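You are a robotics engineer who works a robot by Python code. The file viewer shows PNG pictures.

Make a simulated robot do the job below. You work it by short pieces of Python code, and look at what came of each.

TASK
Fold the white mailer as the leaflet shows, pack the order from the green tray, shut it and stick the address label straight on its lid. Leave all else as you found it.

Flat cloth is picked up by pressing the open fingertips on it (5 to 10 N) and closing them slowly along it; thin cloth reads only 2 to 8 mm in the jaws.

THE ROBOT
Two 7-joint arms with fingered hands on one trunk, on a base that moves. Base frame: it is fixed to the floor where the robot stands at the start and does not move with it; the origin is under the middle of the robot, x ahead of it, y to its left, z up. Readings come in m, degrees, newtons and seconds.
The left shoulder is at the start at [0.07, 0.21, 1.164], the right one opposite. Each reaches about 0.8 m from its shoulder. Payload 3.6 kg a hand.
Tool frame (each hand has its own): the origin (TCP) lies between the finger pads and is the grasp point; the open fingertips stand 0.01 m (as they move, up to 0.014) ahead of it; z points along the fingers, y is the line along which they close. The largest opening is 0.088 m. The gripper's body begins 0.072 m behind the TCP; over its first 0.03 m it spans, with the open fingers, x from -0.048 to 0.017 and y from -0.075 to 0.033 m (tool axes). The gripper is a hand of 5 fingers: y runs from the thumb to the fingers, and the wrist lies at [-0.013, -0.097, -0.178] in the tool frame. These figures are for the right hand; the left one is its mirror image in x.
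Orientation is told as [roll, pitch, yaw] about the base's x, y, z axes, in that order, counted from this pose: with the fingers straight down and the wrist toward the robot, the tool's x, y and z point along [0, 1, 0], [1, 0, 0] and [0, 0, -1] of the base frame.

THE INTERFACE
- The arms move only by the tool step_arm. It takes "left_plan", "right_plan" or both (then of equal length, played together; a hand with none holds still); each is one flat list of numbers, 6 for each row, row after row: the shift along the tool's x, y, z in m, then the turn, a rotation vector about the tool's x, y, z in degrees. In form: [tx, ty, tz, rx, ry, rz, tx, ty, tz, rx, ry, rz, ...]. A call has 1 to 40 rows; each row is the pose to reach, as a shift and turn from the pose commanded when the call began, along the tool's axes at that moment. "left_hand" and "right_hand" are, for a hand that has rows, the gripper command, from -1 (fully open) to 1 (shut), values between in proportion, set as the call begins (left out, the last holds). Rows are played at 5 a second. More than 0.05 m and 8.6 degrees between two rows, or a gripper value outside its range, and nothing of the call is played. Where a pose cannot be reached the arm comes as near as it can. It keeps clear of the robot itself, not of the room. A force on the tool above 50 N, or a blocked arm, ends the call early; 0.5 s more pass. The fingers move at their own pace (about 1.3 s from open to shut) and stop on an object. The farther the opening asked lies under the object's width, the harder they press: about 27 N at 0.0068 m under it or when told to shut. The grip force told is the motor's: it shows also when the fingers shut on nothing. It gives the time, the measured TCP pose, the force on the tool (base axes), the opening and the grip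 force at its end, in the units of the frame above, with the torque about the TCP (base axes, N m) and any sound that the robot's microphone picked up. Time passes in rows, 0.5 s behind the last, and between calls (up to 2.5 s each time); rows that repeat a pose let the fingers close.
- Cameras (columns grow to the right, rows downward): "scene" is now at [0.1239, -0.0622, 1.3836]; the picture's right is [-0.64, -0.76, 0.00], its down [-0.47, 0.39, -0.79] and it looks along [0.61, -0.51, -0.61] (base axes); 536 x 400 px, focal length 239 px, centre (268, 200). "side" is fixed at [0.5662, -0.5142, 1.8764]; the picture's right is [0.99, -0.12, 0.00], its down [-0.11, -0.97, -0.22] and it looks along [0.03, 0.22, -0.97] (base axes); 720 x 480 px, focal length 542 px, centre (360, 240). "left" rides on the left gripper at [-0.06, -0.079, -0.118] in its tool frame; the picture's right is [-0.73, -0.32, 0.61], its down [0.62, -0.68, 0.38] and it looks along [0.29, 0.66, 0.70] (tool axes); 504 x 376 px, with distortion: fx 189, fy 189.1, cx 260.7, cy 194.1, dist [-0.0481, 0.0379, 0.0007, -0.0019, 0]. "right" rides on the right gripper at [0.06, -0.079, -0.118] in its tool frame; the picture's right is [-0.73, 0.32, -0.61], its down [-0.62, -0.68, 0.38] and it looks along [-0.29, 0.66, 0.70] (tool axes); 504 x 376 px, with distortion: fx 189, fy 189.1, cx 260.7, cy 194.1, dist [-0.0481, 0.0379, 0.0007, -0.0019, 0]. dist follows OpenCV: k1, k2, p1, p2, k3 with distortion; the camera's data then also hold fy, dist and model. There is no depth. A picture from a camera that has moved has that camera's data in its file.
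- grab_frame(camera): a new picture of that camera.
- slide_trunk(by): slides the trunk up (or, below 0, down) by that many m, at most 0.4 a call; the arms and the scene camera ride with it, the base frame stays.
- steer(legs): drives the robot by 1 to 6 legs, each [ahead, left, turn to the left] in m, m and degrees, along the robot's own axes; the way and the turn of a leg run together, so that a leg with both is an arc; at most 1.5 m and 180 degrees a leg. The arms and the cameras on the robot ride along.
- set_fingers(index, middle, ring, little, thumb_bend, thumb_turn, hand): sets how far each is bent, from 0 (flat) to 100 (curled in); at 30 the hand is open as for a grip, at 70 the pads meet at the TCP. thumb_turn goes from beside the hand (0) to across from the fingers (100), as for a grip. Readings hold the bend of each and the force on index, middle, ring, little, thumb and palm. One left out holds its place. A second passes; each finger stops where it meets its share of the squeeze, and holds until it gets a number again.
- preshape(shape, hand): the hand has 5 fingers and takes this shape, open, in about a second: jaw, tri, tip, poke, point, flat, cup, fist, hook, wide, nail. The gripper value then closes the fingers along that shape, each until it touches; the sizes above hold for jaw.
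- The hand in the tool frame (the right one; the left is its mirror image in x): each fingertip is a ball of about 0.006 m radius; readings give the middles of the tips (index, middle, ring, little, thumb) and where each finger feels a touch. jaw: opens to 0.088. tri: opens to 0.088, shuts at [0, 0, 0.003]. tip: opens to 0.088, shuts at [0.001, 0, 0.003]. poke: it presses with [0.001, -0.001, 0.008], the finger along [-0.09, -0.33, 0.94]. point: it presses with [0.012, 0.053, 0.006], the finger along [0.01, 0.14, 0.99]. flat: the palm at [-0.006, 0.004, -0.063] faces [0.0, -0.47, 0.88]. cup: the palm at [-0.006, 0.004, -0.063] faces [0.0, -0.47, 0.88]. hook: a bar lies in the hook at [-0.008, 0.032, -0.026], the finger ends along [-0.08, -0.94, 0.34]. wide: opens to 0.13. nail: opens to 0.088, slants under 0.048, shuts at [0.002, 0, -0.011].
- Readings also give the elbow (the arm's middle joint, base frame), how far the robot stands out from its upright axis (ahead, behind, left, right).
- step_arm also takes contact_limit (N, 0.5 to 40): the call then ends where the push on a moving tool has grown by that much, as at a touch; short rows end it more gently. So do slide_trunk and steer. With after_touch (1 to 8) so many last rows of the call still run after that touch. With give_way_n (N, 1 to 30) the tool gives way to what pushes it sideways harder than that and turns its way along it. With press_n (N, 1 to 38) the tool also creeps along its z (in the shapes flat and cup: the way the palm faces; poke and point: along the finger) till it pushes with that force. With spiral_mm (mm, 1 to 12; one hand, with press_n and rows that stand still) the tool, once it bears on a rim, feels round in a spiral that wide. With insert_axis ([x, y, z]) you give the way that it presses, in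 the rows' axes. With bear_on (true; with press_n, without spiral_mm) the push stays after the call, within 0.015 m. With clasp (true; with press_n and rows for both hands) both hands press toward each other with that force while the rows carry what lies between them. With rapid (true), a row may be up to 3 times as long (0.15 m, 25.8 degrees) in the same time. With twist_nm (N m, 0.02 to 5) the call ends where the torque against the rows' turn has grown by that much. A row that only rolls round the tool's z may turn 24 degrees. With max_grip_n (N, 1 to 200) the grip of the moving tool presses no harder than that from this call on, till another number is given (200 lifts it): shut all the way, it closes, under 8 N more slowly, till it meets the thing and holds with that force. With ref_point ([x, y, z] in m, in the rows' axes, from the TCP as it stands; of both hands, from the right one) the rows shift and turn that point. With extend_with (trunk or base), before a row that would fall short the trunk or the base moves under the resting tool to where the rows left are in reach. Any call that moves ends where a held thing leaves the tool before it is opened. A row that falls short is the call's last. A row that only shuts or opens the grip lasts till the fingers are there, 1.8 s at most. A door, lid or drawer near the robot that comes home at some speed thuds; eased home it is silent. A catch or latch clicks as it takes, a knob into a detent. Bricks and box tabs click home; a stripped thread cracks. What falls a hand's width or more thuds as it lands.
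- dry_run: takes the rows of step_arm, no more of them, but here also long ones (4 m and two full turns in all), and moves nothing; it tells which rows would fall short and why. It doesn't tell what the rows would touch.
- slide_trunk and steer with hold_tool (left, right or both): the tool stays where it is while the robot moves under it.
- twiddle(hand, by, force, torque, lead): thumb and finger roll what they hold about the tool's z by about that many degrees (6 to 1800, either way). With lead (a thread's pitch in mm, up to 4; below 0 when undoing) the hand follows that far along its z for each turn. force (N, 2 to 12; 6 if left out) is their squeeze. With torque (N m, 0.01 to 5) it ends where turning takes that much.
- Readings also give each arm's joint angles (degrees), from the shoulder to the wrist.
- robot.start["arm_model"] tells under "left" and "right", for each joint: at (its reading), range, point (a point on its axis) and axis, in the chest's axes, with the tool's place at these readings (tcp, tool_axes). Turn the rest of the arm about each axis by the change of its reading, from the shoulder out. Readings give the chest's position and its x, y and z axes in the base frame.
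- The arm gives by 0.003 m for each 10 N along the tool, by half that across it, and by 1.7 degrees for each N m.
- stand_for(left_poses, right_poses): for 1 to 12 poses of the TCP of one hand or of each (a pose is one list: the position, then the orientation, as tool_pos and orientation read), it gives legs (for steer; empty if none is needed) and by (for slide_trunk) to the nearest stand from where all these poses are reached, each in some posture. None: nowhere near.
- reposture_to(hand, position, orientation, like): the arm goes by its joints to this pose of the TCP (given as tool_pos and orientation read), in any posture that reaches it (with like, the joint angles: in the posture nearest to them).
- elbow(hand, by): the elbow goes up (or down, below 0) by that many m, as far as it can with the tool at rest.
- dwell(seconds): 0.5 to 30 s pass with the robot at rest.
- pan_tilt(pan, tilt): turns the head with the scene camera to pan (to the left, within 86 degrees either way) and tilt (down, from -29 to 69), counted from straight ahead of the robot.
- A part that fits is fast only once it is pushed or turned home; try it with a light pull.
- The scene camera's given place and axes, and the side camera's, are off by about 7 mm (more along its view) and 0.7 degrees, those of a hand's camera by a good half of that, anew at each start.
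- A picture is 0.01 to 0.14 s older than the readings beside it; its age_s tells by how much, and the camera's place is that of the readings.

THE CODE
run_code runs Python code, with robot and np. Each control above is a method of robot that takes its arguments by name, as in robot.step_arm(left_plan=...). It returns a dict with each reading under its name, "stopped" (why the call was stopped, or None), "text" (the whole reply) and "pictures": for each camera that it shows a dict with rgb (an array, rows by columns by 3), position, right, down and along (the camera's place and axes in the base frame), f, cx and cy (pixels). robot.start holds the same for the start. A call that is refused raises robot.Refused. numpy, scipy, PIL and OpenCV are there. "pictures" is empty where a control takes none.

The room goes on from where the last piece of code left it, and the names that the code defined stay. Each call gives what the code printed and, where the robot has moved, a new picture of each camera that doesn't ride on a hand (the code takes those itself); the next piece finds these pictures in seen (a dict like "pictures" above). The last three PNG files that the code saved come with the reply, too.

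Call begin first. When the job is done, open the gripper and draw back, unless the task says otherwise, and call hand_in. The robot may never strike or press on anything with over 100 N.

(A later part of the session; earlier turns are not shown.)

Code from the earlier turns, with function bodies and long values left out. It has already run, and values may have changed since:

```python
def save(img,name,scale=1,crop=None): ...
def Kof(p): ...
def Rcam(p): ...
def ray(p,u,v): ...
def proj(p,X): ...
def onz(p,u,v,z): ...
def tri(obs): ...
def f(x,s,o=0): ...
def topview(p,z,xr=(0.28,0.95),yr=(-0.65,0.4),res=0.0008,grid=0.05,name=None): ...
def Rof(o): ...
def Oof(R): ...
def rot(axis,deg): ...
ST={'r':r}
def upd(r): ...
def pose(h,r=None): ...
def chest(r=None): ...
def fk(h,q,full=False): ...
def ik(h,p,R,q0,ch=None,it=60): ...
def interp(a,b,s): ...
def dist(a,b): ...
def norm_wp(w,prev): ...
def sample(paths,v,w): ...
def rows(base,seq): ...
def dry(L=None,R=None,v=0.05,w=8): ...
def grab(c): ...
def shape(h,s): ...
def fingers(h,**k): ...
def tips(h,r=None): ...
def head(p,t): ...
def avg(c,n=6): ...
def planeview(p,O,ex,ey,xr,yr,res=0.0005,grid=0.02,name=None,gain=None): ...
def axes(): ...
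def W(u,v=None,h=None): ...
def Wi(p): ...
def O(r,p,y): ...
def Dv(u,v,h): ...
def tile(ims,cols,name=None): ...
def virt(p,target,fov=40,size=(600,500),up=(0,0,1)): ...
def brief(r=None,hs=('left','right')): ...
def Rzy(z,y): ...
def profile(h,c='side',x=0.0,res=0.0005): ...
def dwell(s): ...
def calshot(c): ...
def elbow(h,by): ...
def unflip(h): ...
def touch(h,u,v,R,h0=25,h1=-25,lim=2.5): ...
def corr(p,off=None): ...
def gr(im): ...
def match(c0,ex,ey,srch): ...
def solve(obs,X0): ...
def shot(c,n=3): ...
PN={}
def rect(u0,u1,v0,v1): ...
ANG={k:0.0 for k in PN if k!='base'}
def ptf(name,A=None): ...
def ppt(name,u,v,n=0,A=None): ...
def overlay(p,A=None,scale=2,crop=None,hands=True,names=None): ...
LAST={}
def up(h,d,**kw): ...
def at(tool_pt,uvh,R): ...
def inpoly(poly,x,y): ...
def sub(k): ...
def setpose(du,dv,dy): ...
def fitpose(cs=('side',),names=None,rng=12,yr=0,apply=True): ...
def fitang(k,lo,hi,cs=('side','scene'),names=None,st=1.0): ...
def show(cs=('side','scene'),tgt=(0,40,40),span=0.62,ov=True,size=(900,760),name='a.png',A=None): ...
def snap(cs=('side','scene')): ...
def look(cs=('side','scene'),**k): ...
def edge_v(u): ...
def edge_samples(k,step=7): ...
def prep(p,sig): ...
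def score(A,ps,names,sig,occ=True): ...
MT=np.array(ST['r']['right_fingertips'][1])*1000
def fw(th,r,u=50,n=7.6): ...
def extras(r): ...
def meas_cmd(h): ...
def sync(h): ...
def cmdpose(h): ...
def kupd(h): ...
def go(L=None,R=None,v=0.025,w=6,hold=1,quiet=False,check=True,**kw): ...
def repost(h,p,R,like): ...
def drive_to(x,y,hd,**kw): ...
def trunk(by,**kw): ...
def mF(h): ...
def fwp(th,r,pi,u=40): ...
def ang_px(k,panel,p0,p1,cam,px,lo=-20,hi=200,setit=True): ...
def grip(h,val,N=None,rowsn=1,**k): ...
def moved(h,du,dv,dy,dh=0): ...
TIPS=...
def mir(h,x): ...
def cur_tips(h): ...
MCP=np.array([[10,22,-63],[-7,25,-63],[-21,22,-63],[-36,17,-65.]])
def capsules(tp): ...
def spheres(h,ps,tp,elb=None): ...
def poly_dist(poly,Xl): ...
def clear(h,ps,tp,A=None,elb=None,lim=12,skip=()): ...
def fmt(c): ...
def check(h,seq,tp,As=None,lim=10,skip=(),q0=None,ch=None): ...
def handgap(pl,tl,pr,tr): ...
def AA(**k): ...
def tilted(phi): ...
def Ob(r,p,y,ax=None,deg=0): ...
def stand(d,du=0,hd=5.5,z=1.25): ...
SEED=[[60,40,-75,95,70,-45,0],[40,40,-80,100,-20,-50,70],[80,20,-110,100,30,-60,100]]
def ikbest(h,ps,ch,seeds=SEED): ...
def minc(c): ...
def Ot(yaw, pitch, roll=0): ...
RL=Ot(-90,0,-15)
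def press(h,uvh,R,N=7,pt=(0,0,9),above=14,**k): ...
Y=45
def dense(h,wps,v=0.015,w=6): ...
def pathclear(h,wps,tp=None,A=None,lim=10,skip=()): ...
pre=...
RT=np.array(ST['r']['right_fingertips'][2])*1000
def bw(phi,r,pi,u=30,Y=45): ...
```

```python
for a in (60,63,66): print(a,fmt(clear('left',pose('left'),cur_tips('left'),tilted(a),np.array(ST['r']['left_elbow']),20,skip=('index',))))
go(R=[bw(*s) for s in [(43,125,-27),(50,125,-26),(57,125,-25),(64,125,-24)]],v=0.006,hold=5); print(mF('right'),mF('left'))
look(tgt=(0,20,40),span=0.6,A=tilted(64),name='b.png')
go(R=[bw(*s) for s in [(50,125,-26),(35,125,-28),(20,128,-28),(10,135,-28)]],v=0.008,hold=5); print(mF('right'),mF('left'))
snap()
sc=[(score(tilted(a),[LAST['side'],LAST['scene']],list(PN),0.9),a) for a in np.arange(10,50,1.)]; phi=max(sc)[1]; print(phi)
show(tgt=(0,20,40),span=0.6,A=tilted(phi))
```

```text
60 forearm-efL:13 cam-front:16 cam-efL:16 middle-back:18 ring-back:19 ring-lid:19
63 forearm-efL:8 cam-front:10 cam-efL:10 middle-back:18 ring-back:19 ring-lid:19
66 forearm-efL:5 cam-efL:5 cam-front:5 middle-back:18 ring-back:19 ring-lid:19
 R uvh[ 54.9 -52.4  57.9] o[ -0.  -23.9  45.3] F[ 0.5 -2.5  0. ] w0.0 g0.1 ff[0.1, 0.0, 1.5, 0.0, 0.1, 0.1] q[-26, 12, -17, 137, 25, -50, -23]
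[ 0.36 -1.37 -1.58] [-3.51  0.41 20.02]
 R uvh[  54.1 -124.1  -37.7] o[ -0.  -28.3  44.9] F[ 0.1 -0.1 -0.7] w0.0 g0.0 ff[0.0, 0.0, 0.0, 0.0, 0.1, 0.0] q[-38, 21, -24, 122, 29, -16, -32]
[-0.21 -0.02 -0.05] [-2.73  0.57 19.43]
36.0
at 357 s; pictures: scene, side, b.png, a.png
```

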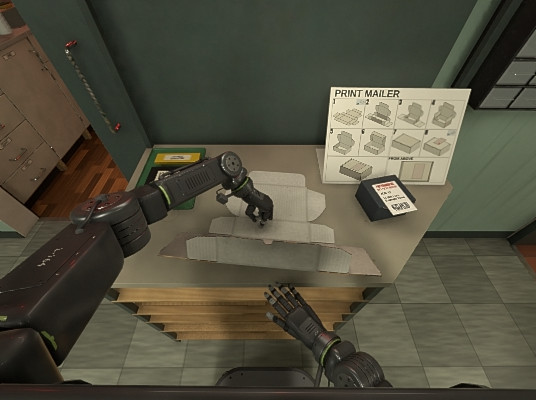

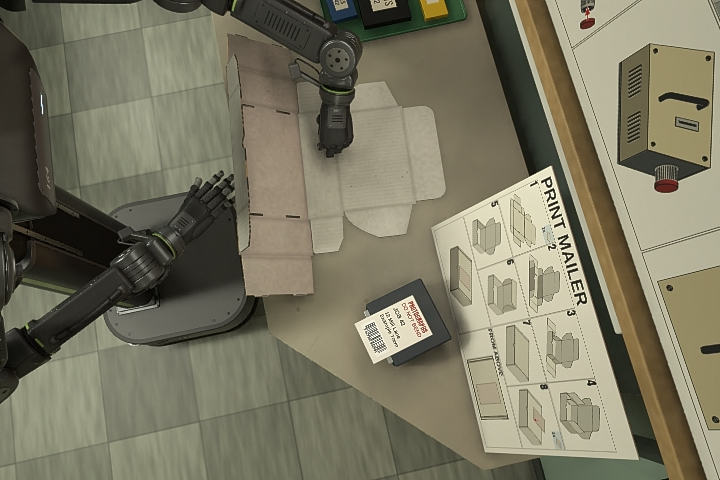

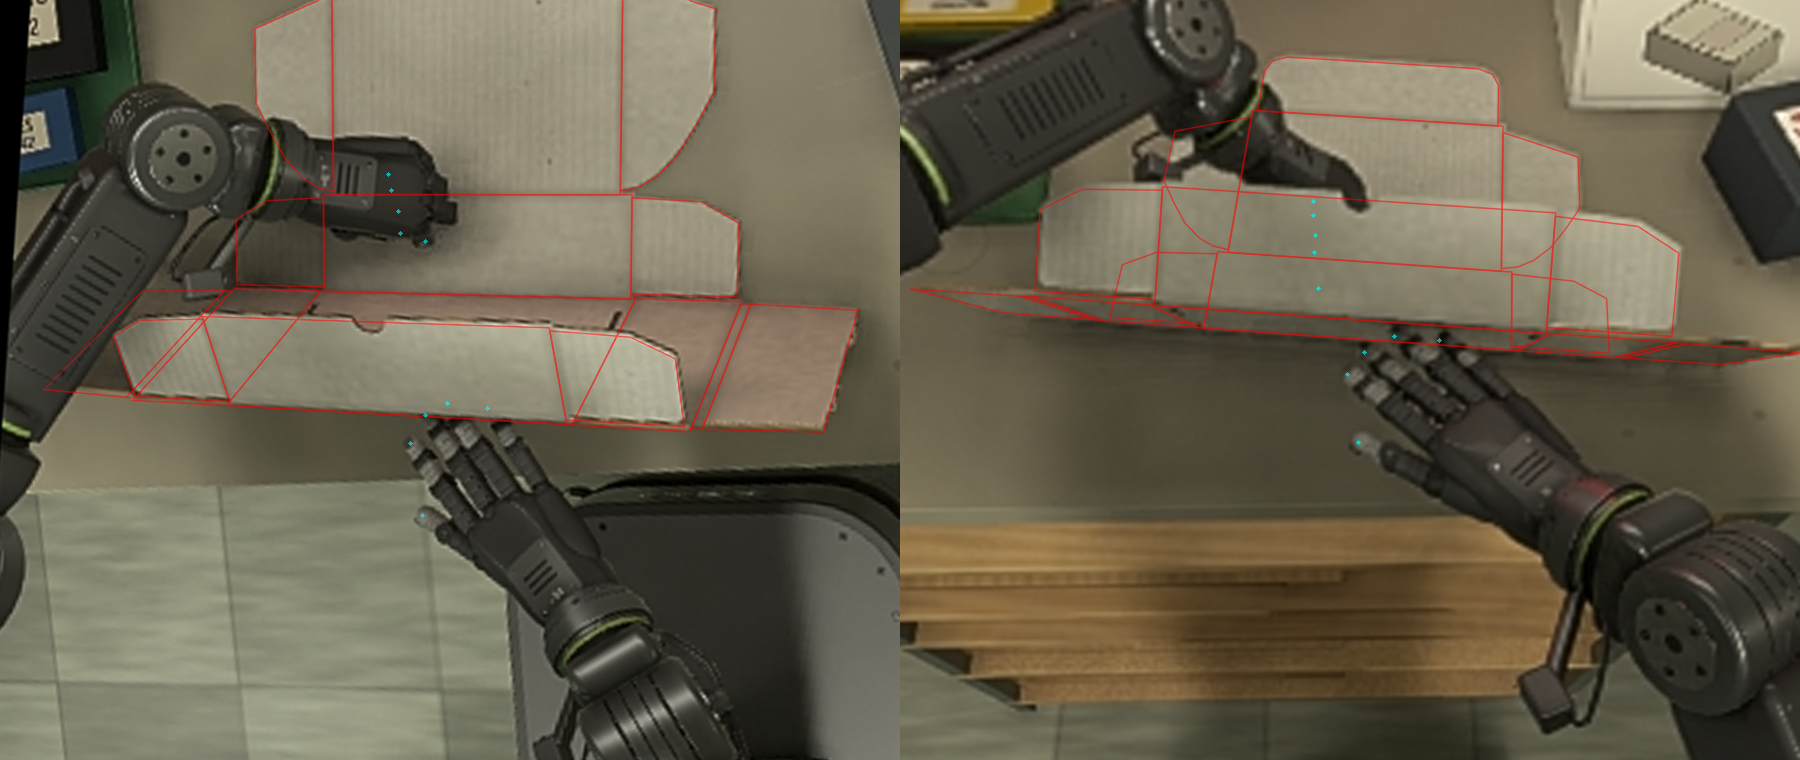

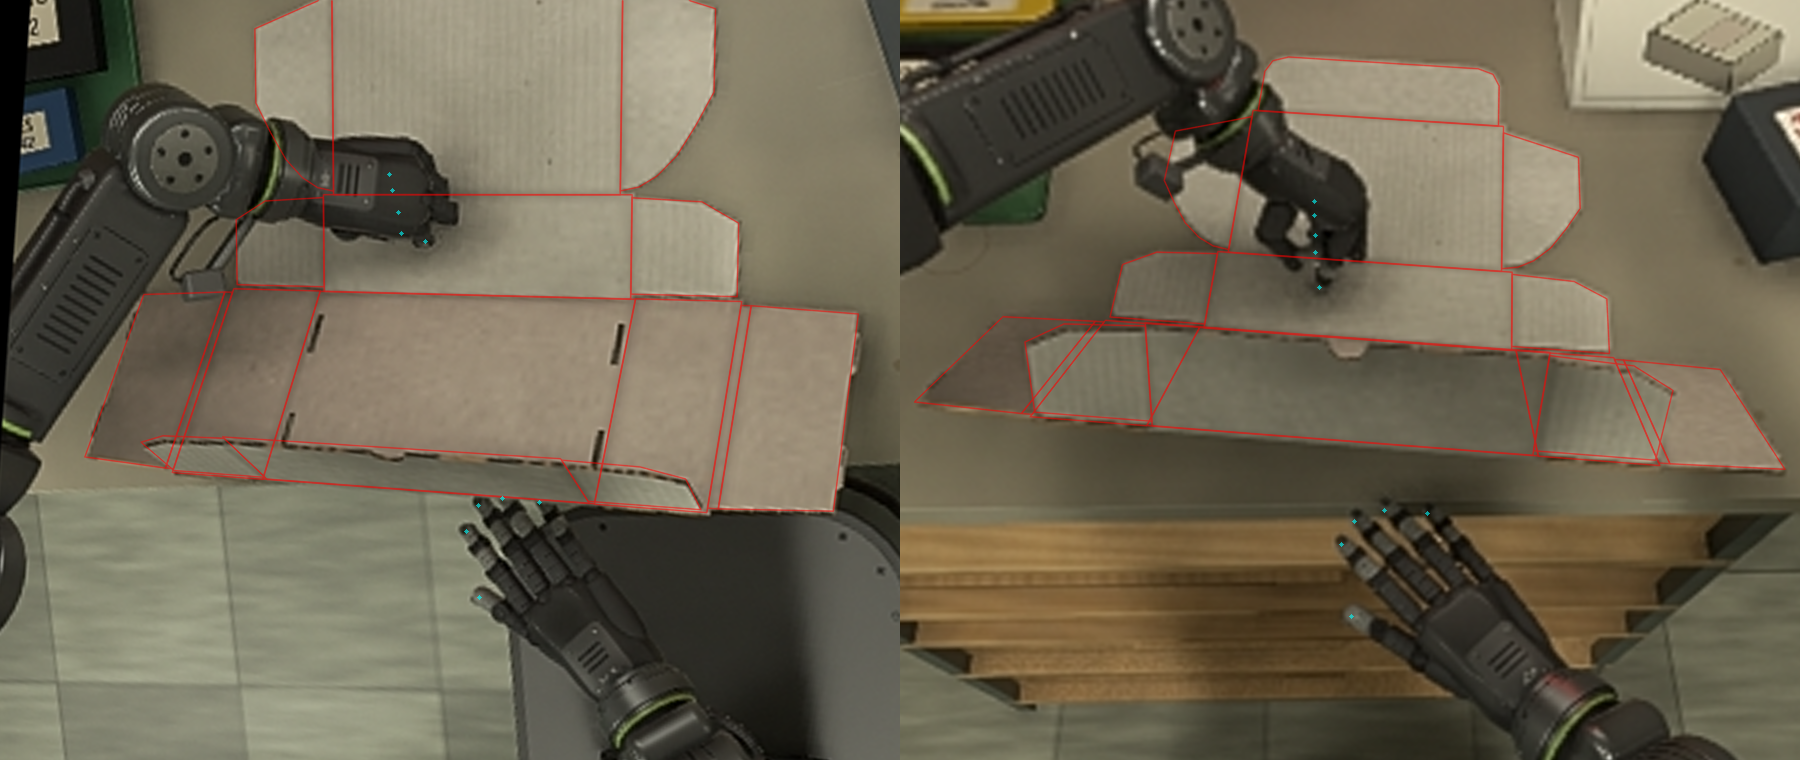

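```python
up('left',10,quiet=True,v=0.003); go(L=[at((0,0,9),(-30,130,60),RL),at((0,0,9),(-230,150,150),Ot(-75,0,0))])
fingers('left',index=0,middle=0,ring=0,little=0,thumb_bend=100,thumb_turn=70); dwell(2.5); TIPS['blade']=cur_tips('left'); print(TIPS['blade'].round(0),ST['r']['left_bend'])
ch=chest(); res=[]
for uu,vv in ((40,10),(40,-10),(70,0),(0,0)):
  for yw in (0,20,40,60,75,90):
    for pi in (0,10,20,30):
        ps=at(MT,(uu,vv,9),Ot(yw,pi,0)); m,q,el=ikbest('right',ps,ch,SEED[:1]+SEED[2:])
        if m<5: continue
        c=clear('right',ps,TIPS['flat'],AA(back=124),el,40,skip=('base','table'))
        res.append((round(minc(c)),round(m),uu,vv,yw,pi,np.round(q).astype(int).tolist(),fmt(c)[:60]))
res.sort(reverse=True); [print('  ',x) for x in res[:8]]
IT=mir('left',TIPS['blade'][0])
def lp(th,r,yw,pi,ro=0,u=-70): return at(IT,ppt('back',u,74.7+r,-8,AA(back=th)),Ot(yw,pi,ro))
for yw in (-75,-85):
  for r_ in (125,):
    print(yw,r_); check('left',[lp(t,r_,yw,-25) for t in (22,33,60,90,120)],'blade',[AA(back=t) for t in (33,33,60,90,120)])
look(tgt=(0,20,40),span=0.6,A=tilted(36))
```

```text
L uvh[-229.4  148.   156.6] o[ -0.1  -0.3 -75. ] F[ 0.5 -0.9 -0.3] w0.2 g0.0 ff[0.0, 0.0, 0.1, 0.1, 0.0, 0.0] q[75, 48, -78, 76, 112, -67, -60]
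[[  9.  67.  -6.]
 [ -9.  84. -11.]
 [-27.  77. -15.]
 [-43.  63. -28.]
 [ 27.  31. -34.]] [14.0, 5.0, 7.0, 4.0, 100.0, 23.0]
   (14, 25, 70, 0, 75, 0, [42, 63, -82, 119, 62, -35, -15], 'little-sideR:14 palm-dustR:14 thumb-front:15 little-ebR:17 t')
   (7, 19, 40, 10, 60, 0, [67, 55, -115, 125, 20, -35, 48], 'thumb-efR:7 thumb-front:9 wrist-dustR:13 palm-efR:16 palm-fr')
   (5, 23, 40, -10, 75, 0, [42, 59, -83, 121, 54, -37, -6], 'thumb-front:5 wrist-dustR:6 thumb-efR:8 palm-efR:18 palm-fro')
   (5, 15, 70, 0, 60, 10, [45, 60, -84, 129, 41, -53, 21], 'wrist-dustR:5 thumb-efR:6 thumb-front:7 little-sideR:17 palm')
   (2, 12, 70, 0, 40, 20, [74, 47, -114, 132, 41, -64, 64], 'wrist-tuck:2 thumb-front:4 wrist-dustR:7 forearm-tuck:12 thu')
   (0, 34, 70, 0, 90, 0, [46, 60, -81, 110, 86, -41, -47], 'palm-ebR:0 little-ebR:2 palm-dustR:4 little-dustR:7 little-b')
   (-1, 13, 40, 10, 40, 10, [67, 45, -112, 131, 24, -62, 70], 'thumb-front:-1 wrist-tuck:7 palm-front:12 thumb-efR:14 forea')
   (-2, 17, 70, 0, 60, 0, [66, 61, -116, 127, 20, -31, 44], 'thumb-efR:-2 thumb-front:5 palm-efR:7 little-sideR:12 palm-f')
-75 125
  0 l ik 0mm m16 q[50, 22, -51, 39, 117, -65, -96] | palm-dustL:-12 index-dustL:-9 middle-dustL:-6 index-lid:-3 thumb-dustL:-2 thumb-lid:-1 ring-dustL:2 middle-lid:2 little-dustL:9
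  1 l ik 0mm m18 q[47, 26, -49, 51, 114, -63, -88] | little-dustL:-9 ring-dustL:-8 ring-lid:-8 index-lid:-8 palm-dustL:-7 middle-lid:-7 thumb-dustL:-5 middle-dustL:2 index-dustL:6 little-lid:6 thumb-lid:8
  2 l ik 0mm m23 q[42, 37, -49, 75, 112, -58, -75] | palm-dustL:-12 middle-lid:-9 middle-dustL:-9 ring-dustL:-7 index-lid:-7 index-dustL:2 thumb-dustL:3 little-dustL:4 ring-lid:6
  3 l ik 0mm m28 q[34, 47, -45, 95, 109, -53, -66] | palm-dustL:-12 index-lid:-9 index-dustL:-7 middle-dustL:-2 thumb-dustL:5 middle-lid:6
  4 l ik 0mm m33 q[21, 54, -41, 108, 107, -48, -65] | thumb-dustL:-6 palm-dustL:-5 index-dustL:-1 index-lid:0 thumb-lid:4
-85 125
  0 l ik 17mm m4 q[58, 14, -59, 21, 123, -77, -108] | palm-dustL:-12 index-dustL:-9 middle-dustL:-0 index-lid:1 thumb-dustL:2 middle-lid:5 thumb-lid:5 ring-dustL:8
  1 l ik 0mm m3 q[60, 15, -58, 20, 122, -78, -106] | thumb-dustL:-13 palm-dustL:-12 ring-dustL:-9 ring-lid:-8 middle-lid:-8 little-dustL:-7 index-lid:-7 middle-dustL:-0 index-dustL:3 thumb-lid:6 little-lid:7
  2 l ik 0mm m13 q[52, 33, -58, 60, 122, -68, -87] | palm-dustL:-12 thumb-dustL:-10 middle-dustL:-9 index-lid:-8 middle-lid:-4 index-dustL:-3 ring-dustL:3 thumb-lid:10
  3 l ik 0mm m19 q[44, 45, -55, 84, 119, -62, -78] | palm-dustL:-11 thumb-dustL:-11 index-dustL:-8 index-lid:-5 thumb-lid:8 middle-dustL:9
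  4 l ik 0mm m24 q[32, 52, -49, 99, 116, -57, -75] | thumb-dustL:-13 index-lid:0 thumb-lid:2 palm-dustL:6 index-dustL:6
at 366 s; pictures: scene, side, a.png
```

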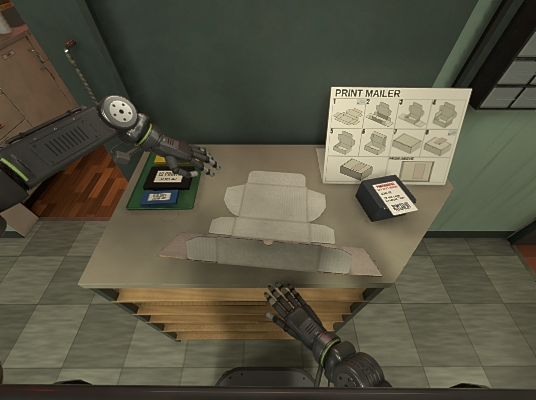

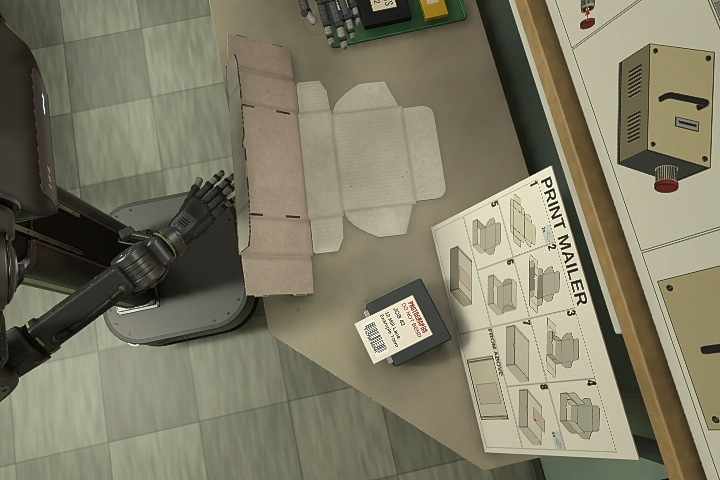

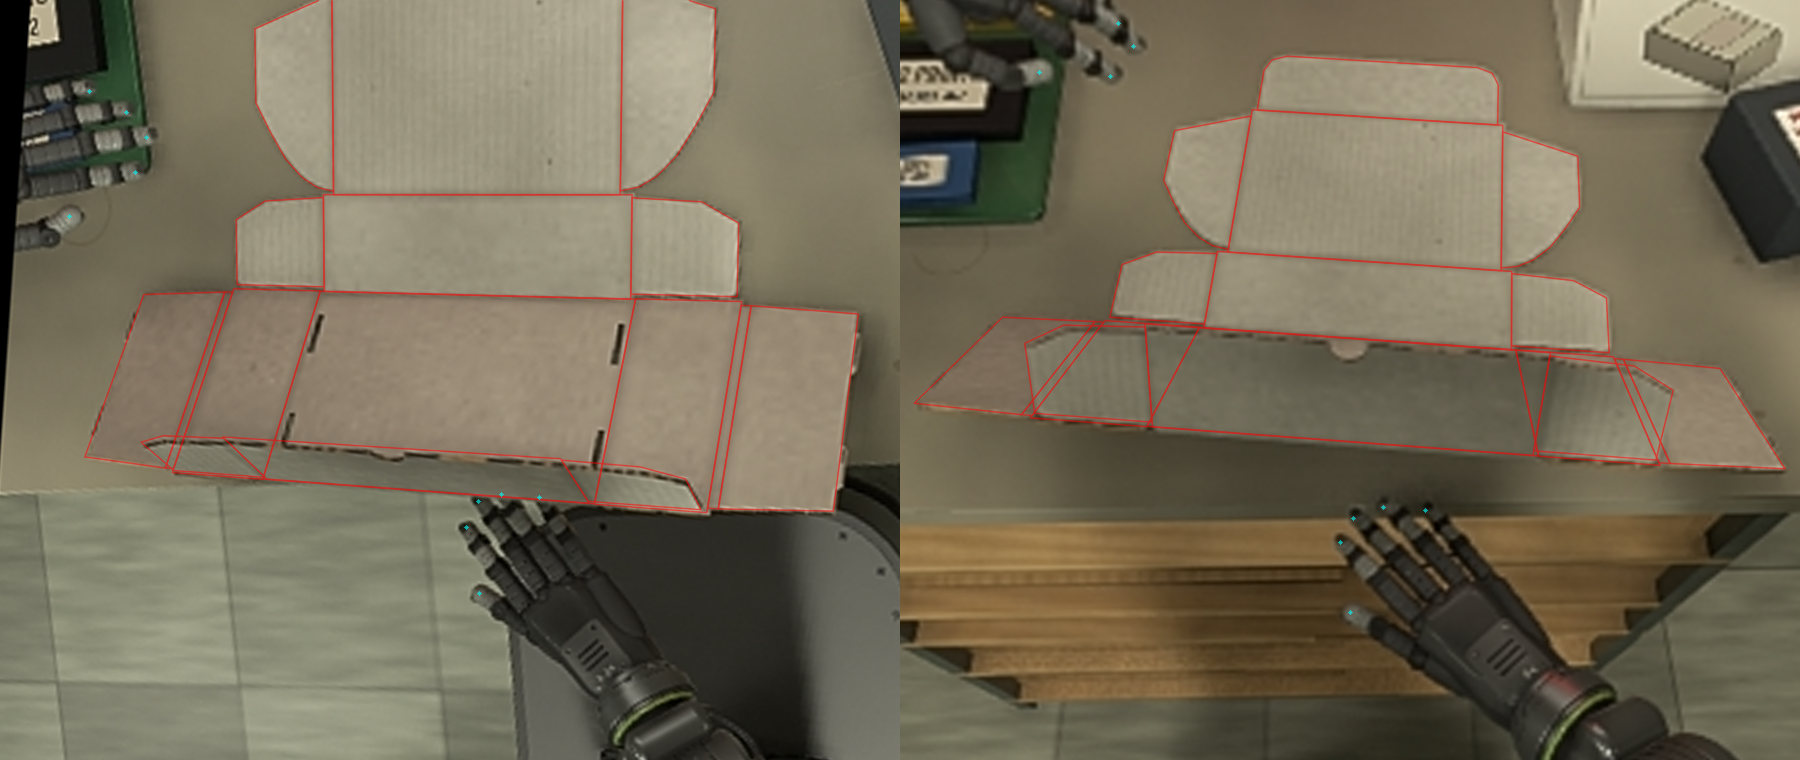

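```python
shape('left','flat'); dwell(0.5)
go(L=(W(-330,90,170),Ot(-60,-10,0)),quiet=True)
RR=Ot(75,0,0)
def bt(phi,r=85,n=9,u=70): return at(MT,ppt('base',u,74.7-r,n-1.4,tilted(phi)),RR)
A36=tilted(36)
p1=[at(MT,(150,-110,20),O(0,-25,55)),at(MT,(270,-100,40),O(0,-20,65)),at(MT,(300,-30,90),O(0,-15,75)),at(MT,(300,45,120),O(0,-10,75)),at(MT,(150,50,110),Ot(85,-5,0))]
pathclear('right',p1,A=A36); dry(R=p1)
for yw in (75,85,90):
    RR=Ot(yw,0,0); print(yw); check('right',[bt(36,75,30),bt(36,75),bt(18,75),bt(0,75)],'flat',[A36,A36,AA(**{**tilted(18),'back':36}),AA(back=36)],q0=SEED[0])
```

```text
path right 
dry: every row is in reach
right fingertips at the last pose, as now bent (base frame): [[0.449, -0.275, 0.963], [0.469, -0.271, 0.955], [0.486, -0.277, 0.963], [0.504, -0.296, 0.972], [0.423, -0.308, 0.979]]
75
  0 r ik 0mm m22 q[50, 64, -78, 122, 73, -42, -18] | palm-efR:-7 thumb-efR:-6 thumb-front:7 thumb-base:8
  1 r ik 0mm m22 q[46, 64, -77, 122, 69, -41, -17] | palm-efR:-12 thumb-base:-9 index-base:-8 thumb-efR:-7 thumb-sideR:-5 middle-base:-0 wrist-efR:3 thumb-front:6 index-sideR:9 index-efR:10
  2 r ik 0mm m22 q[41, 64, -77, 122, 65, -39, -16] | index-base:-3 middle-base:-0 thumb-efR:5 thumb-base:5 palm-efR:6 ring-base:8 thumb-front:9
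  3 r ik 0mm m24 q[37, 63, -76, 120, 63, -37, -17] | middle-base:-0 middle-table:3 index-base:4 ring-base:4 index-table:6 ring-table:7
85
  0 r ik 0mm m29 q[52, 62, -78, 115, 87, -46, -37] | palm-efR:10
  1 r ik 0mm m28 q[49, 62, -77, 116, 84, -44, -37] | thumb-base:-8 index-base:-7 thumb-sideR:-5 middle-base:-0 palm-efR:3 thumb-efR:9
  2 r ik 0mm m28 q[45, 62, -77, 116, 81, -42, -37] | index-base:-3 middle-base:-0 thumb-base:7 ring-base:9 thumb-sideR:9
  3 r ik 0mm m31 q[41, 61, -76, 113, 79, -41, -38] | middle-base:-0 middle-table:3 index-base:4 ring-base:4 index-table:6 ring-table:7
90
  0 r ik 0mm m32 q[54, 60, -78, 111, 93, -49, -46] | 
  1 r ik 0mm m32 q[50, 61, -78, 112, 90, -47, -46] | thumb-base:-7 index-base:-7 thumb-sideR:-5 middle-base:-0
  2 r ik 0mm m32 q[47, 61, -77, 112, 87, -45, -46] | index-base:-3 middle-base:-0 thumb-base:8 thumb-sideR:9 ring-base:9
  3 r ik 0mm m34 q[43, 59, -77, 110, 85, -43, -47] | middle-base:-0 middle-table:3 index-base:4 ring-base:4 index-table:6 ring-table:7
at 369 s; pictures: scene, side
```

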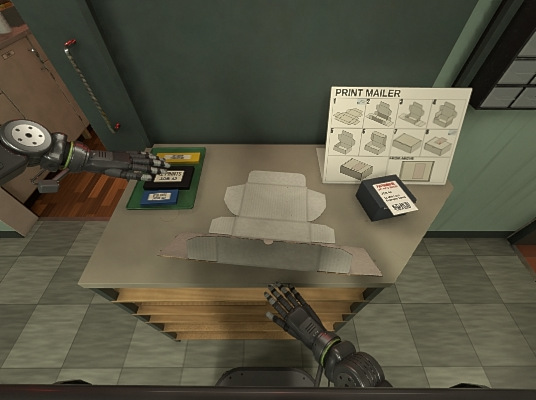

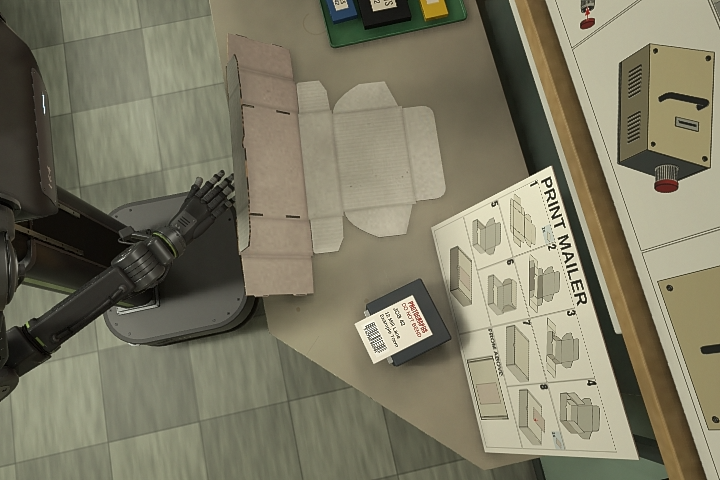

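```python
def bt(phi,r,n,yw,u=70): return at(MT,ppt('base',u,74.7-r,n-1.4,tilted(phi)),Ot(yw,0,0))
p1[-1]=at(MT,(170,55,100),Ot(90,-3,0))
pathclear('right',p1+[bt(36,72,35,90)],A=A36)
go(R=p1+[bt(36,72,35,90)],quiet=True)
go(R=[bt(36,72,18,90),bt(27,72,15,90),bt(18,73,13,90),bt(9,74,12,87),bt(0,75,16,82)],v=0.005,hold=3)
ANG['back']=33
snap(); fitpose(rng=12,yr=3,names=['base','sideL','sideR','inL','inR']); fitang('back',15,50); show(tgt=(0,60,40),span=0.65)
```

```text
path right 
Traceback (most recent call last):
  File "code44", line 6, in <module>
    go(R=[bt(36,72,18,90),bt(27,72,15,90),bt(18,73,13,90),bt(9,74,12,87),bt(0,75,16,82)],v=0.005,hold=3)
    ~~^^^^^^^^^^^^^^^^^^^^^^^^^^^^^^^^^^^^^^^^^^^^^^^^^^^^^^^^^^^^^^^^^^^^^^^^^^^^^^^^^^^^^^^^^^^^^^^^^^
  File "code29", line 26, in go
    if 'every row is in reach' not in d['text']: raise RuntimeError('dry run (%d rows): '%n+d['text'].split('\n')[0]+' | '+(d['text'].split('\n')[1] if 'fall short' in d['text'].split('\n')[1] else ''))
                                                 ^^^^^^^^^^^^^^^^^^^^^^^^^^^^^^^^^^^^^^^^^^^^^^^^^^^^^^^^^^^^^^^^^^^^^^^^^^^^^^^^^^^^^^^^^^^^^^^^^^^^^^^^^^^^^^^^^^^^^^^^^^^^^^^^^^^^^^^^^^^^^^^^^^^^^^^^^
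RuntimeError: dry run (20 rows): right hand would fall short: row 3, 4, 5, 6, 7, 8, 9, 10, 11, 12, 13, 14, 15, 16, 17, 18, 19, 20 (row 3: joint 1, 2 at its end (1 is at the shoulder); short by 0.003 m and 0.0 degrees; another posture of the arm reaches the last pose; with extend_with the robot looks for a place from which the rows are in reach) |
at 377 s; pictures: scene, side
```

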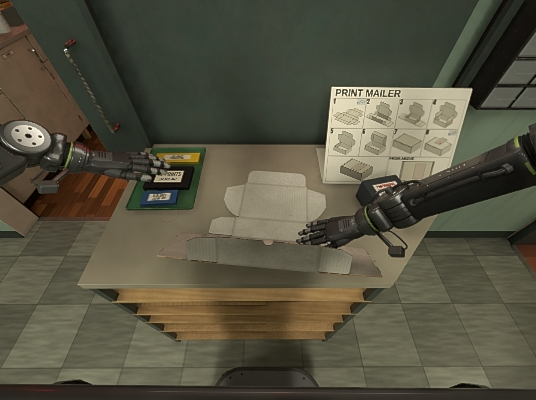

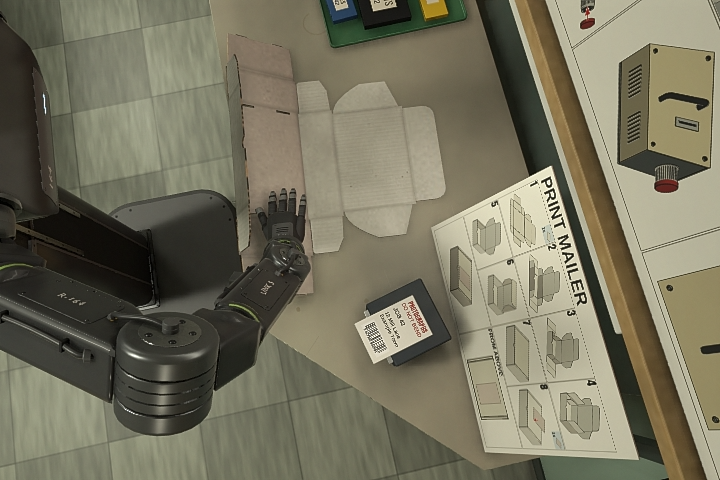

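```python
brief(); print(Wi(ST['r']['right_elbow']),Wi(chest()[0]))
```

```text
L uvh[-331.2   89.4  170.4] o[  0.   -9.9 -60.1] F[-0.  -1.1  0. ] w0.0 g0.1 ff[0.0, 0.1, 0.0, 0.0, 0.0, 0.0] q[67, 72, -74, 89, 124, -57, -63]
 R uvh[160.2  27.4  55.8] o[ 0.2 -0.2 89.9] F[-0.6 -1.1 -0.5] w0.0 g0.0 ff[0.1, 0.0, 0.0, 0.0, 0.0, 0.1] q[-65, 146, 18, 111, 20, 15, 54]
[382.7066 -50.9775 483.9   ] [  34.6132 -395.076   400.3   ]
at 377 s; pictures: none, as the robot has not moved
```

```python
def jsweep(h,q1,A=None,tp=None):
    q0=np.array(ST['r'][h+'_joint angles']); cp,cR=chest(); out={}; dev=0
    a=fk(h,q0)[0]; b=fk(h,q1)[0]
    for s in np.linspace(0,1,25):
        p,R,pts,_=fk(h,q0+(q1-q0)*s,True); dev=max(dev,np.linalg.norm(p-(a+(b-a)*s)))
        for k,v in clear(h,(cp+cR@p,cR@R),cur_tips(h) if tp is None else tp,A,cp+cR@pts[3],40).items(): out[k]=min(out.get(k,99),v)
    print(' sweep dev %.0f mm'%(dev*1000),fmt(out)[:150]); return minc(out)
def rep(h,ps,seed=None,A=None,need=25):
    q,ep,er,mg,_=ik(h,ps[0],ps[1],seed or SEED[0]); print(' q',np.round(q),ep,mg)
    if ep<0.002 and jsweep(h,q,A)>need: return repost(h,ps[0],ps[1],q)
    raise RuntimeError('no reposture')
p2=[at(MT,(170,55,120),Ot(90,-3,0)),at(MT,(290,20,170),Ot(80,-5,0))]
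pathclear('right',p2,A=A36); go(R=p2)
rep('right',at(MT,(250,40,170),Ot(85,-5,0)),A=A36)
```

```text
path right 
 R uvh[374.2  -5.9 145.9] o[-0.  -4.9 80. ] F[-0.9  0.6  0.5] w0.0 g0.1 ff[0.0, 0.1, 0.0, 0.1, 0.1, 0.1] q[-25, 127, -25, 109, 10, 44, 51]
 q [ 50.  87. -65. 106. 126. -61. -77.] 6.397846939413696e-08 20.20017491634789
 sweep dev 185 mm middle-disp:17 ring-disp:25 index-disp:30
Traceback (most recent call last):
  File "code46", line 15, in <module>
    rep('right',at(MT,(250,40,170),Ot(85,-5,0)),A=A36)
    ~~~^^^^^^^^^^^^^^^^^^^^^^^^^^^^^^^^^^^^^^^^^^^^^^^
  File "code46", line 12, in rep
    raise RuntimeError('no reposture')
RuntimeError: no reposture
at 380 s; pictures: scene, side
```

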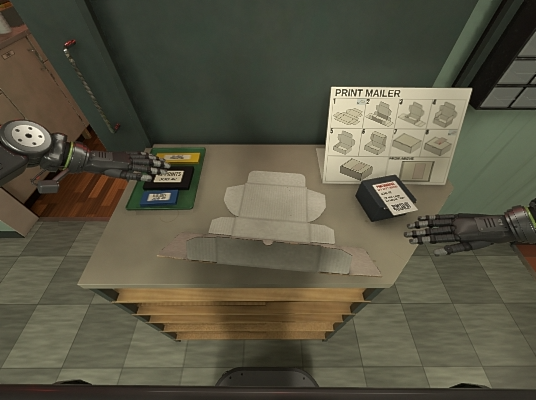

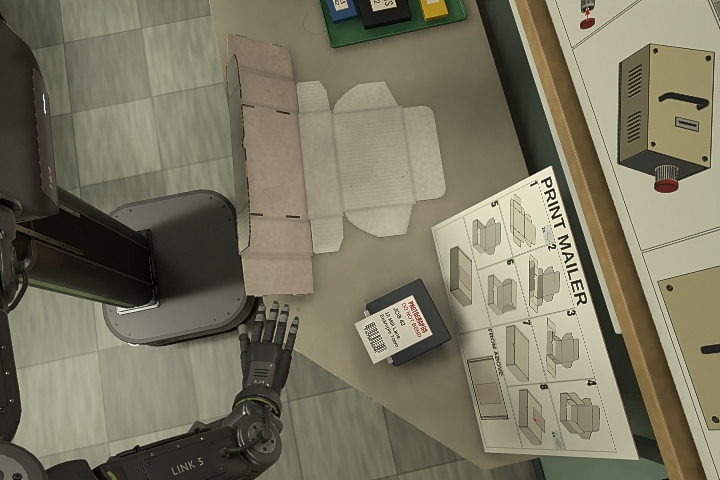

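```python
def back(d):
    r=upd(robot.steer(legs=[[float(-d),0,0]])); extras(r); sync('left'); sync('right'); print(r['stopped'],r['robot x, y, heading'])
back(0.25)
rep('right',at(MT,(220,40-250,150),Ot(80,-5,0)),A=A36)
elbow('right',-0.06); sync('right')
back(-0.25); brief()
```

```text
None [-0.2369, -0.1805, 5.3]
 q [ 49.  84. -67. 114. 117. -50. -63.] 5.178703716630048e-08 29.926158587144755
 sweep dev 163 mm 
None
 R uvh[ 304.1 -233.5  127.4] o[-0.2 -4.7 80.2] F[-0.7 -0.1  0.8] w0.0 g0.0 ff[0.0, 0.2, 0.0, 0.1, 0.0, 0.1] q[39, 83, -56, 114, 115, -51, -62]
None [-0.0795, -0.6746, 1.1589]
 R uvh[ 305.  -233.7  125.6] o[ 0.  -4.9 79.9] F[0.8 0.2 0.3] w0.0 g0.0 ff[0.0, 0.1, 0.0, 0.1, 0.1, 0.0] q[6, 73, -15, 114, 105, -62, -57]
None [0.0075, -0.1624, 5.2]
 L uvh[-327.3   82.6  170.1] o[  0.   -9.6 -60.2] F[-0.4 -0.2  0.9] w0.0 g0.1 ff[0.0, 0.1, 0.1, 0.0, 0.1, 0.1] q[67, 72, -74, 89, 124, -57, -64]
 R uvh[284.3  14.5 124.7] o[ 0.1 -4.8 79.9] F[-0.4 -0.6 -0.5] w0.0 g0.1 ff[0.0, 0.0, 0.0, 0.0, 0.0, 0.0] q[6, 74, -15, 114, 105, -62, -57]
at 388 s; pictures: scene, side
```

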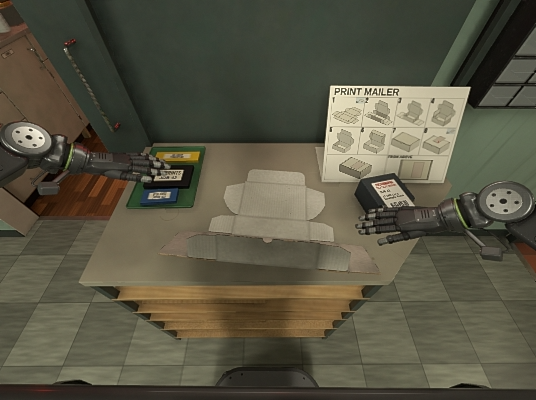

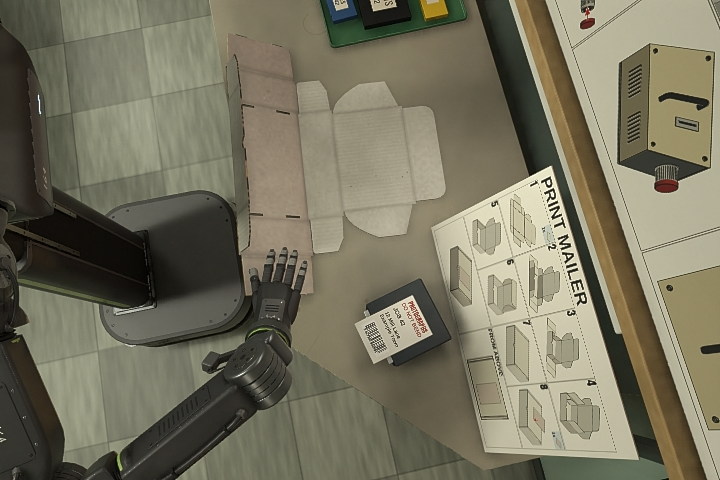

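```python
p1=[at(MT,(205,58,130),Ot(88,-3,0)),at(MT,(150,58,95),Ot(90,0,0)),bt(36,72,35,90)]
if pathclear('right',p1,A=A36)>3:
    go(R=p1)
    go(R=[bt(36,72,18,90),bt(27,72,15,90),bt(18,73,13,90),bt(9,74,12,87),bt(0,75,16,82)],v=0.005,hold=3)
    ANG['back']=33
    snap(); fitpose(rng=12,yr=3,names=['base','sideL','sideR','inL','inR']); fitang('back',15,50); show(tgt=(0,60,40),span=0.65)
```

```text
path right 
 R uvh[158.5  25.8  57.8] o[-0.4  0.  89.8] F[-0.  -0.4 -0.3] w0.0 g0.1 ff[0.0, 0.0, 0.0, 0.0, 0.1, 0.0] q[30, 52, -46, 110, 82, -66, -47]
 R uvh[156.6 -23.9   0.6] o[ 0.  -0.1 82.1] F[-0.4  1.1  0.4] w0.0 g0.1 ff[0.0, 0.1, 0.0, 0.1, 0.1, 0.0] q[18, 54, -48, 115, 71, -54, -38]
pose shift [ 0.3 -2.4 -0. ] score 103.3
back 32.0 score 224.3 med 87.1
at 394 s; pictures: scene, side, a.png
```

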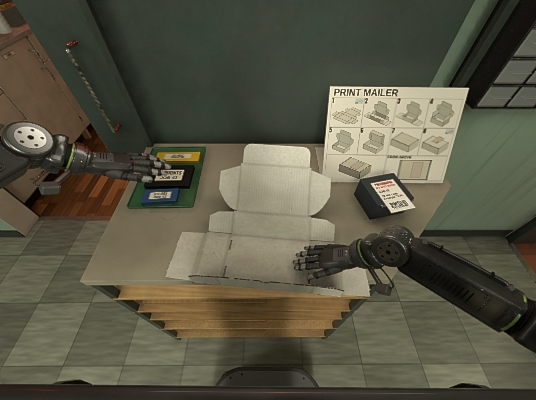

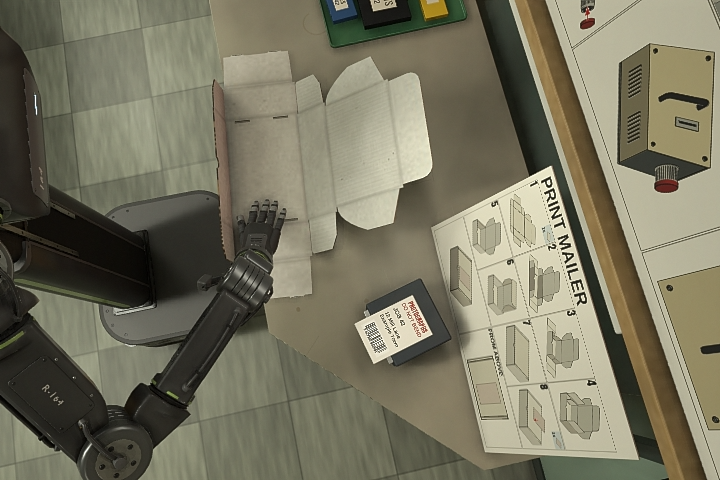

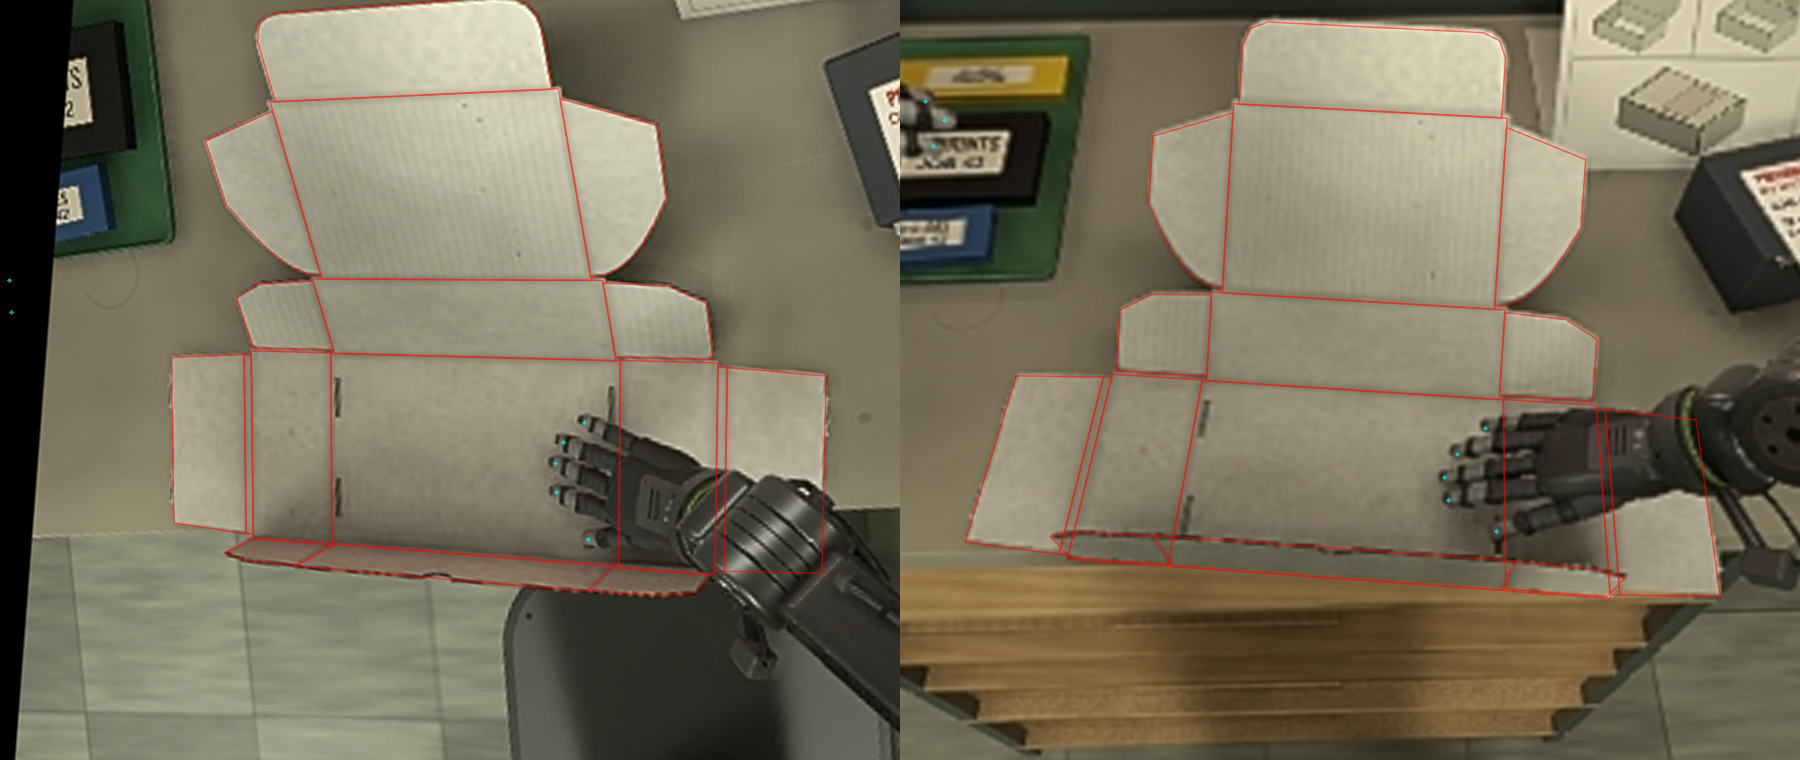

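```python
MT=np.array(ST['r']['right_fingertips'][1])*1000
print(fmt(clear('right',at(MT,(70,5,8),Ot(76,0,0)),cur_tips('right'),AA(back=124,lid=12),None,25,skip=('base','table'))))
press('right',(70,5,3),Ot(76,0,0),N=13,pt=MT+[0,0,6])
TL=cur_tips('left'); print(TL.round(0))
IM=mir('left',TL[0]+(MCP[0]-TL[0])*0.35)
def lidA(th):
    return AA(back=th,lid=np.clip((th-32)*0.45,0,12))
def lp(th,yw,pi,n=-9.5,v=305): return at(IM,ppt('tuck',-100,v,n,lidA(th)),Ot(yw,pi,0))
sq=[(32,-55,-30,-25),(32,-55,-30),(45,-55,-30),(60,-60,-30),(75,-65,-28),(90,-70,-25),(105,-75,-22),(120,-80,-20)]
check('left',[lp(*s) for s in sq],TL,[lidA(s[0]) for s in sq])
print([handgap(lp(*s),TL,pose('right'),cur_tips('right')) for s in sq[-2:]])
```

```text
palm-dustR:3 little-dustR:7 wrist-dustR:9 little-ebR:10 little-back:12 palm-ebR:13 ring-dustR:16 little-lid:17 thumb-front:21 little-sideR:21 ring-lid:23 thumb-efR:23 ring-back:23 ring-ebR:23
  STOPPED (9 rows): stopped in row 8 (right hand): the force on the tool changed by as much as was asked; the commanded pose now l
 R uvh[151.1 -27.  -13.7] o[-0.2 -1.7 75.8] F[ 1.7 -0.4 11.6] w0.0 g0.1 ff[0.1, 11.0, 0.1, 0.0, 0.0, 0.1] q[14, 54, -47, 115, 65, -48, -31]
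  press [ 1.7  -0.41 11.6 ]
[[ 10.  78. -17.]
 [ -9.  89. -16.]
 [-28.  83. -20.]
 [-45.  64. -31.]
 [ 34.  47. -39.]]
  0 l ik 2mm m10 q[60, 9, -36, 12, 112, -57, -100] | thumb-dustL:-7 thumb-lid:2 palm-dustL:3 thumb-tuck:4 index-dustL:7 index-tuck:8
  1 l ik 0mm m27 q[53, 14, -33, 32, 104, -54, -87] | thumb-lid:-5 thumb-dustL:-4 index-tuck:-4 thumb-tuck:-1 middle-tuck:6 index-lid:7 palm-dustL:7
  2 l ik 0mm m31 q[44, 28, -36, 67, 98, -50, -63] | index-tuck:-3 thumb-lid:2 thumb-tuck:2 thumb-dustL:4 middle-tuck:10
  3 l ik 0mm m30 q[39, 38, -36, 87, 99, -51, -53] | index-tuck:-2 thumb-tuck:7 thumb-lid:9
  4 l ik 0mm m28 q[36, 47, -36, 99, 102, -53, -49] | index-tuck:-0 thumb-tuck:9
  5 l ik 0mm m28 q[32, 55, -37, 110, 105, -53, -49] | index-tuck:2 thumb-tuck:8
  6 l ik 0mm m26 q[26, 62, -35, 118, 107, -52, -51] | index-tuck:4 thumb-tuck:6 index-lid:6
  7 l ik 0mm m20 q[18, 67, -35, 124, 109, -50, -58] | index-tuck:-1 index-lid:3 thumb-tuck:3
[(230, 'index', 'index'), (206, 'middle', 'index')]
at 404 s; pictures: scene, side
```

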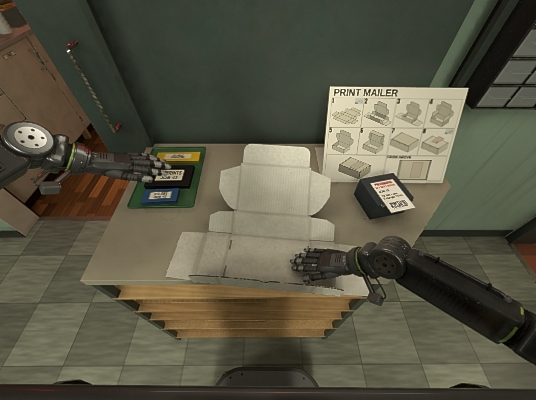

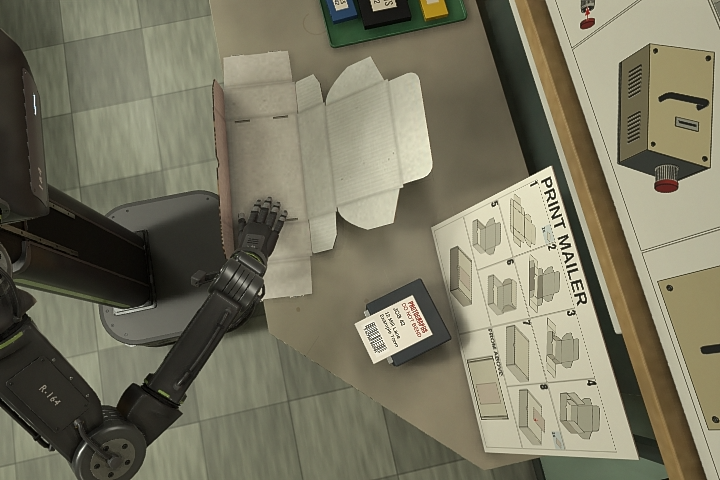

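```python
fingers('left',index=0,middle=0,ring=0,little=0,thumb_bend=0,thumb_turn=0); dwell(1.5); TL=cur_tips('left'); TIPS['spread']=TL; print(TL.round(0))
IM=mir('left',TL[0]+(MCP[0]-TL[0])*0.3)
def lp(th,yw,pi,n=-9.5,v=312,u=-100): return at(IM,ppt('tuck',u,v,n,lidA(th)),Ot(yw,pi,0))
sq=[(32,-45,-30,-20,312,-150),(32,-45,-30,-20),(32,-45,-30),(45,-50,-30),(60,-55,-30),(75,-60,-28),(90,-65,-25),(105,-70,-22),(120,-75,-20)]
check('left',[lp(*s) for s in sq],TL,[lidA(s[0]) for s in sq])
pre=[at(IM,(-230,220,170),Ot(-50,-25,0)),at(IM,(-180,290,135),Ot(-45,-30,0))]+[lp(*s) for s in sq[:2]]
pathclear('left',pre); dry(L=pre+[lp(*s) for s in sq[2:]])
```

```text
[[ 10.  82. -22.]
 [ -9.  89. -16.]
 [-28.  83. -20.]
 [-45.  64. -31.]
 [ 90. -40. -76.]]
  0 l ik 0mm m37 q[49, 22, -40, 40, 112, -44, -82] | 
  1 l ik 0mm m41 q[46, 19, -37, 47, 101, -40, -73] | thumb-dustL:-1 palm-dustL:-0 index-dustL:4 index-tuck:5 index-lid:9
  2 l ik 0mm m40 q[44, 20, -35, 52, 96, -41, -69] | index-tuck:-2 palm-dustL:6 index-lid:8 thumb-dustL:9 index-dustL:9
  3 l ik 0mm m37 q[41, 30, -36, 72, 92, -44, -54] | index-tuck:-2
  4 l ik 0mm m34 q[36, 40, -35, 92, 93, -47, -45] | index-tuck:-1
  5 l ik 0mm m32 q[33, 49, -34, 104, 96, -49, -42] | index-tuck:0
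  6 l ik 0mm m29 q[28, 57, -33, 115, 100, -49, -41] | index-tuck:1
  7 l ik 0mm m21 q[20, 65, -30, 123, 103, -48, -45] | index-tuck:3
  8 l ik 0mm m16 q[9, 70, -28, 128, 105, -46, -53] | index-tuck:2
 path left thumb-dustL:-1 palm-dustL:-0 index-dustL:4 index-tuck:5 index-lid:9
dry: every row is in reach
left fingertips at the last pose, as now bent (base frame): [[0.352, -0.039, 1.038], [0.373, -0.042, 1.034], [0.389, -0.029, 1.036], [0.401, -0.005, 1.04], [0.24, 0.067, 1.046]]
at 407 s; pictures: scene, side
```

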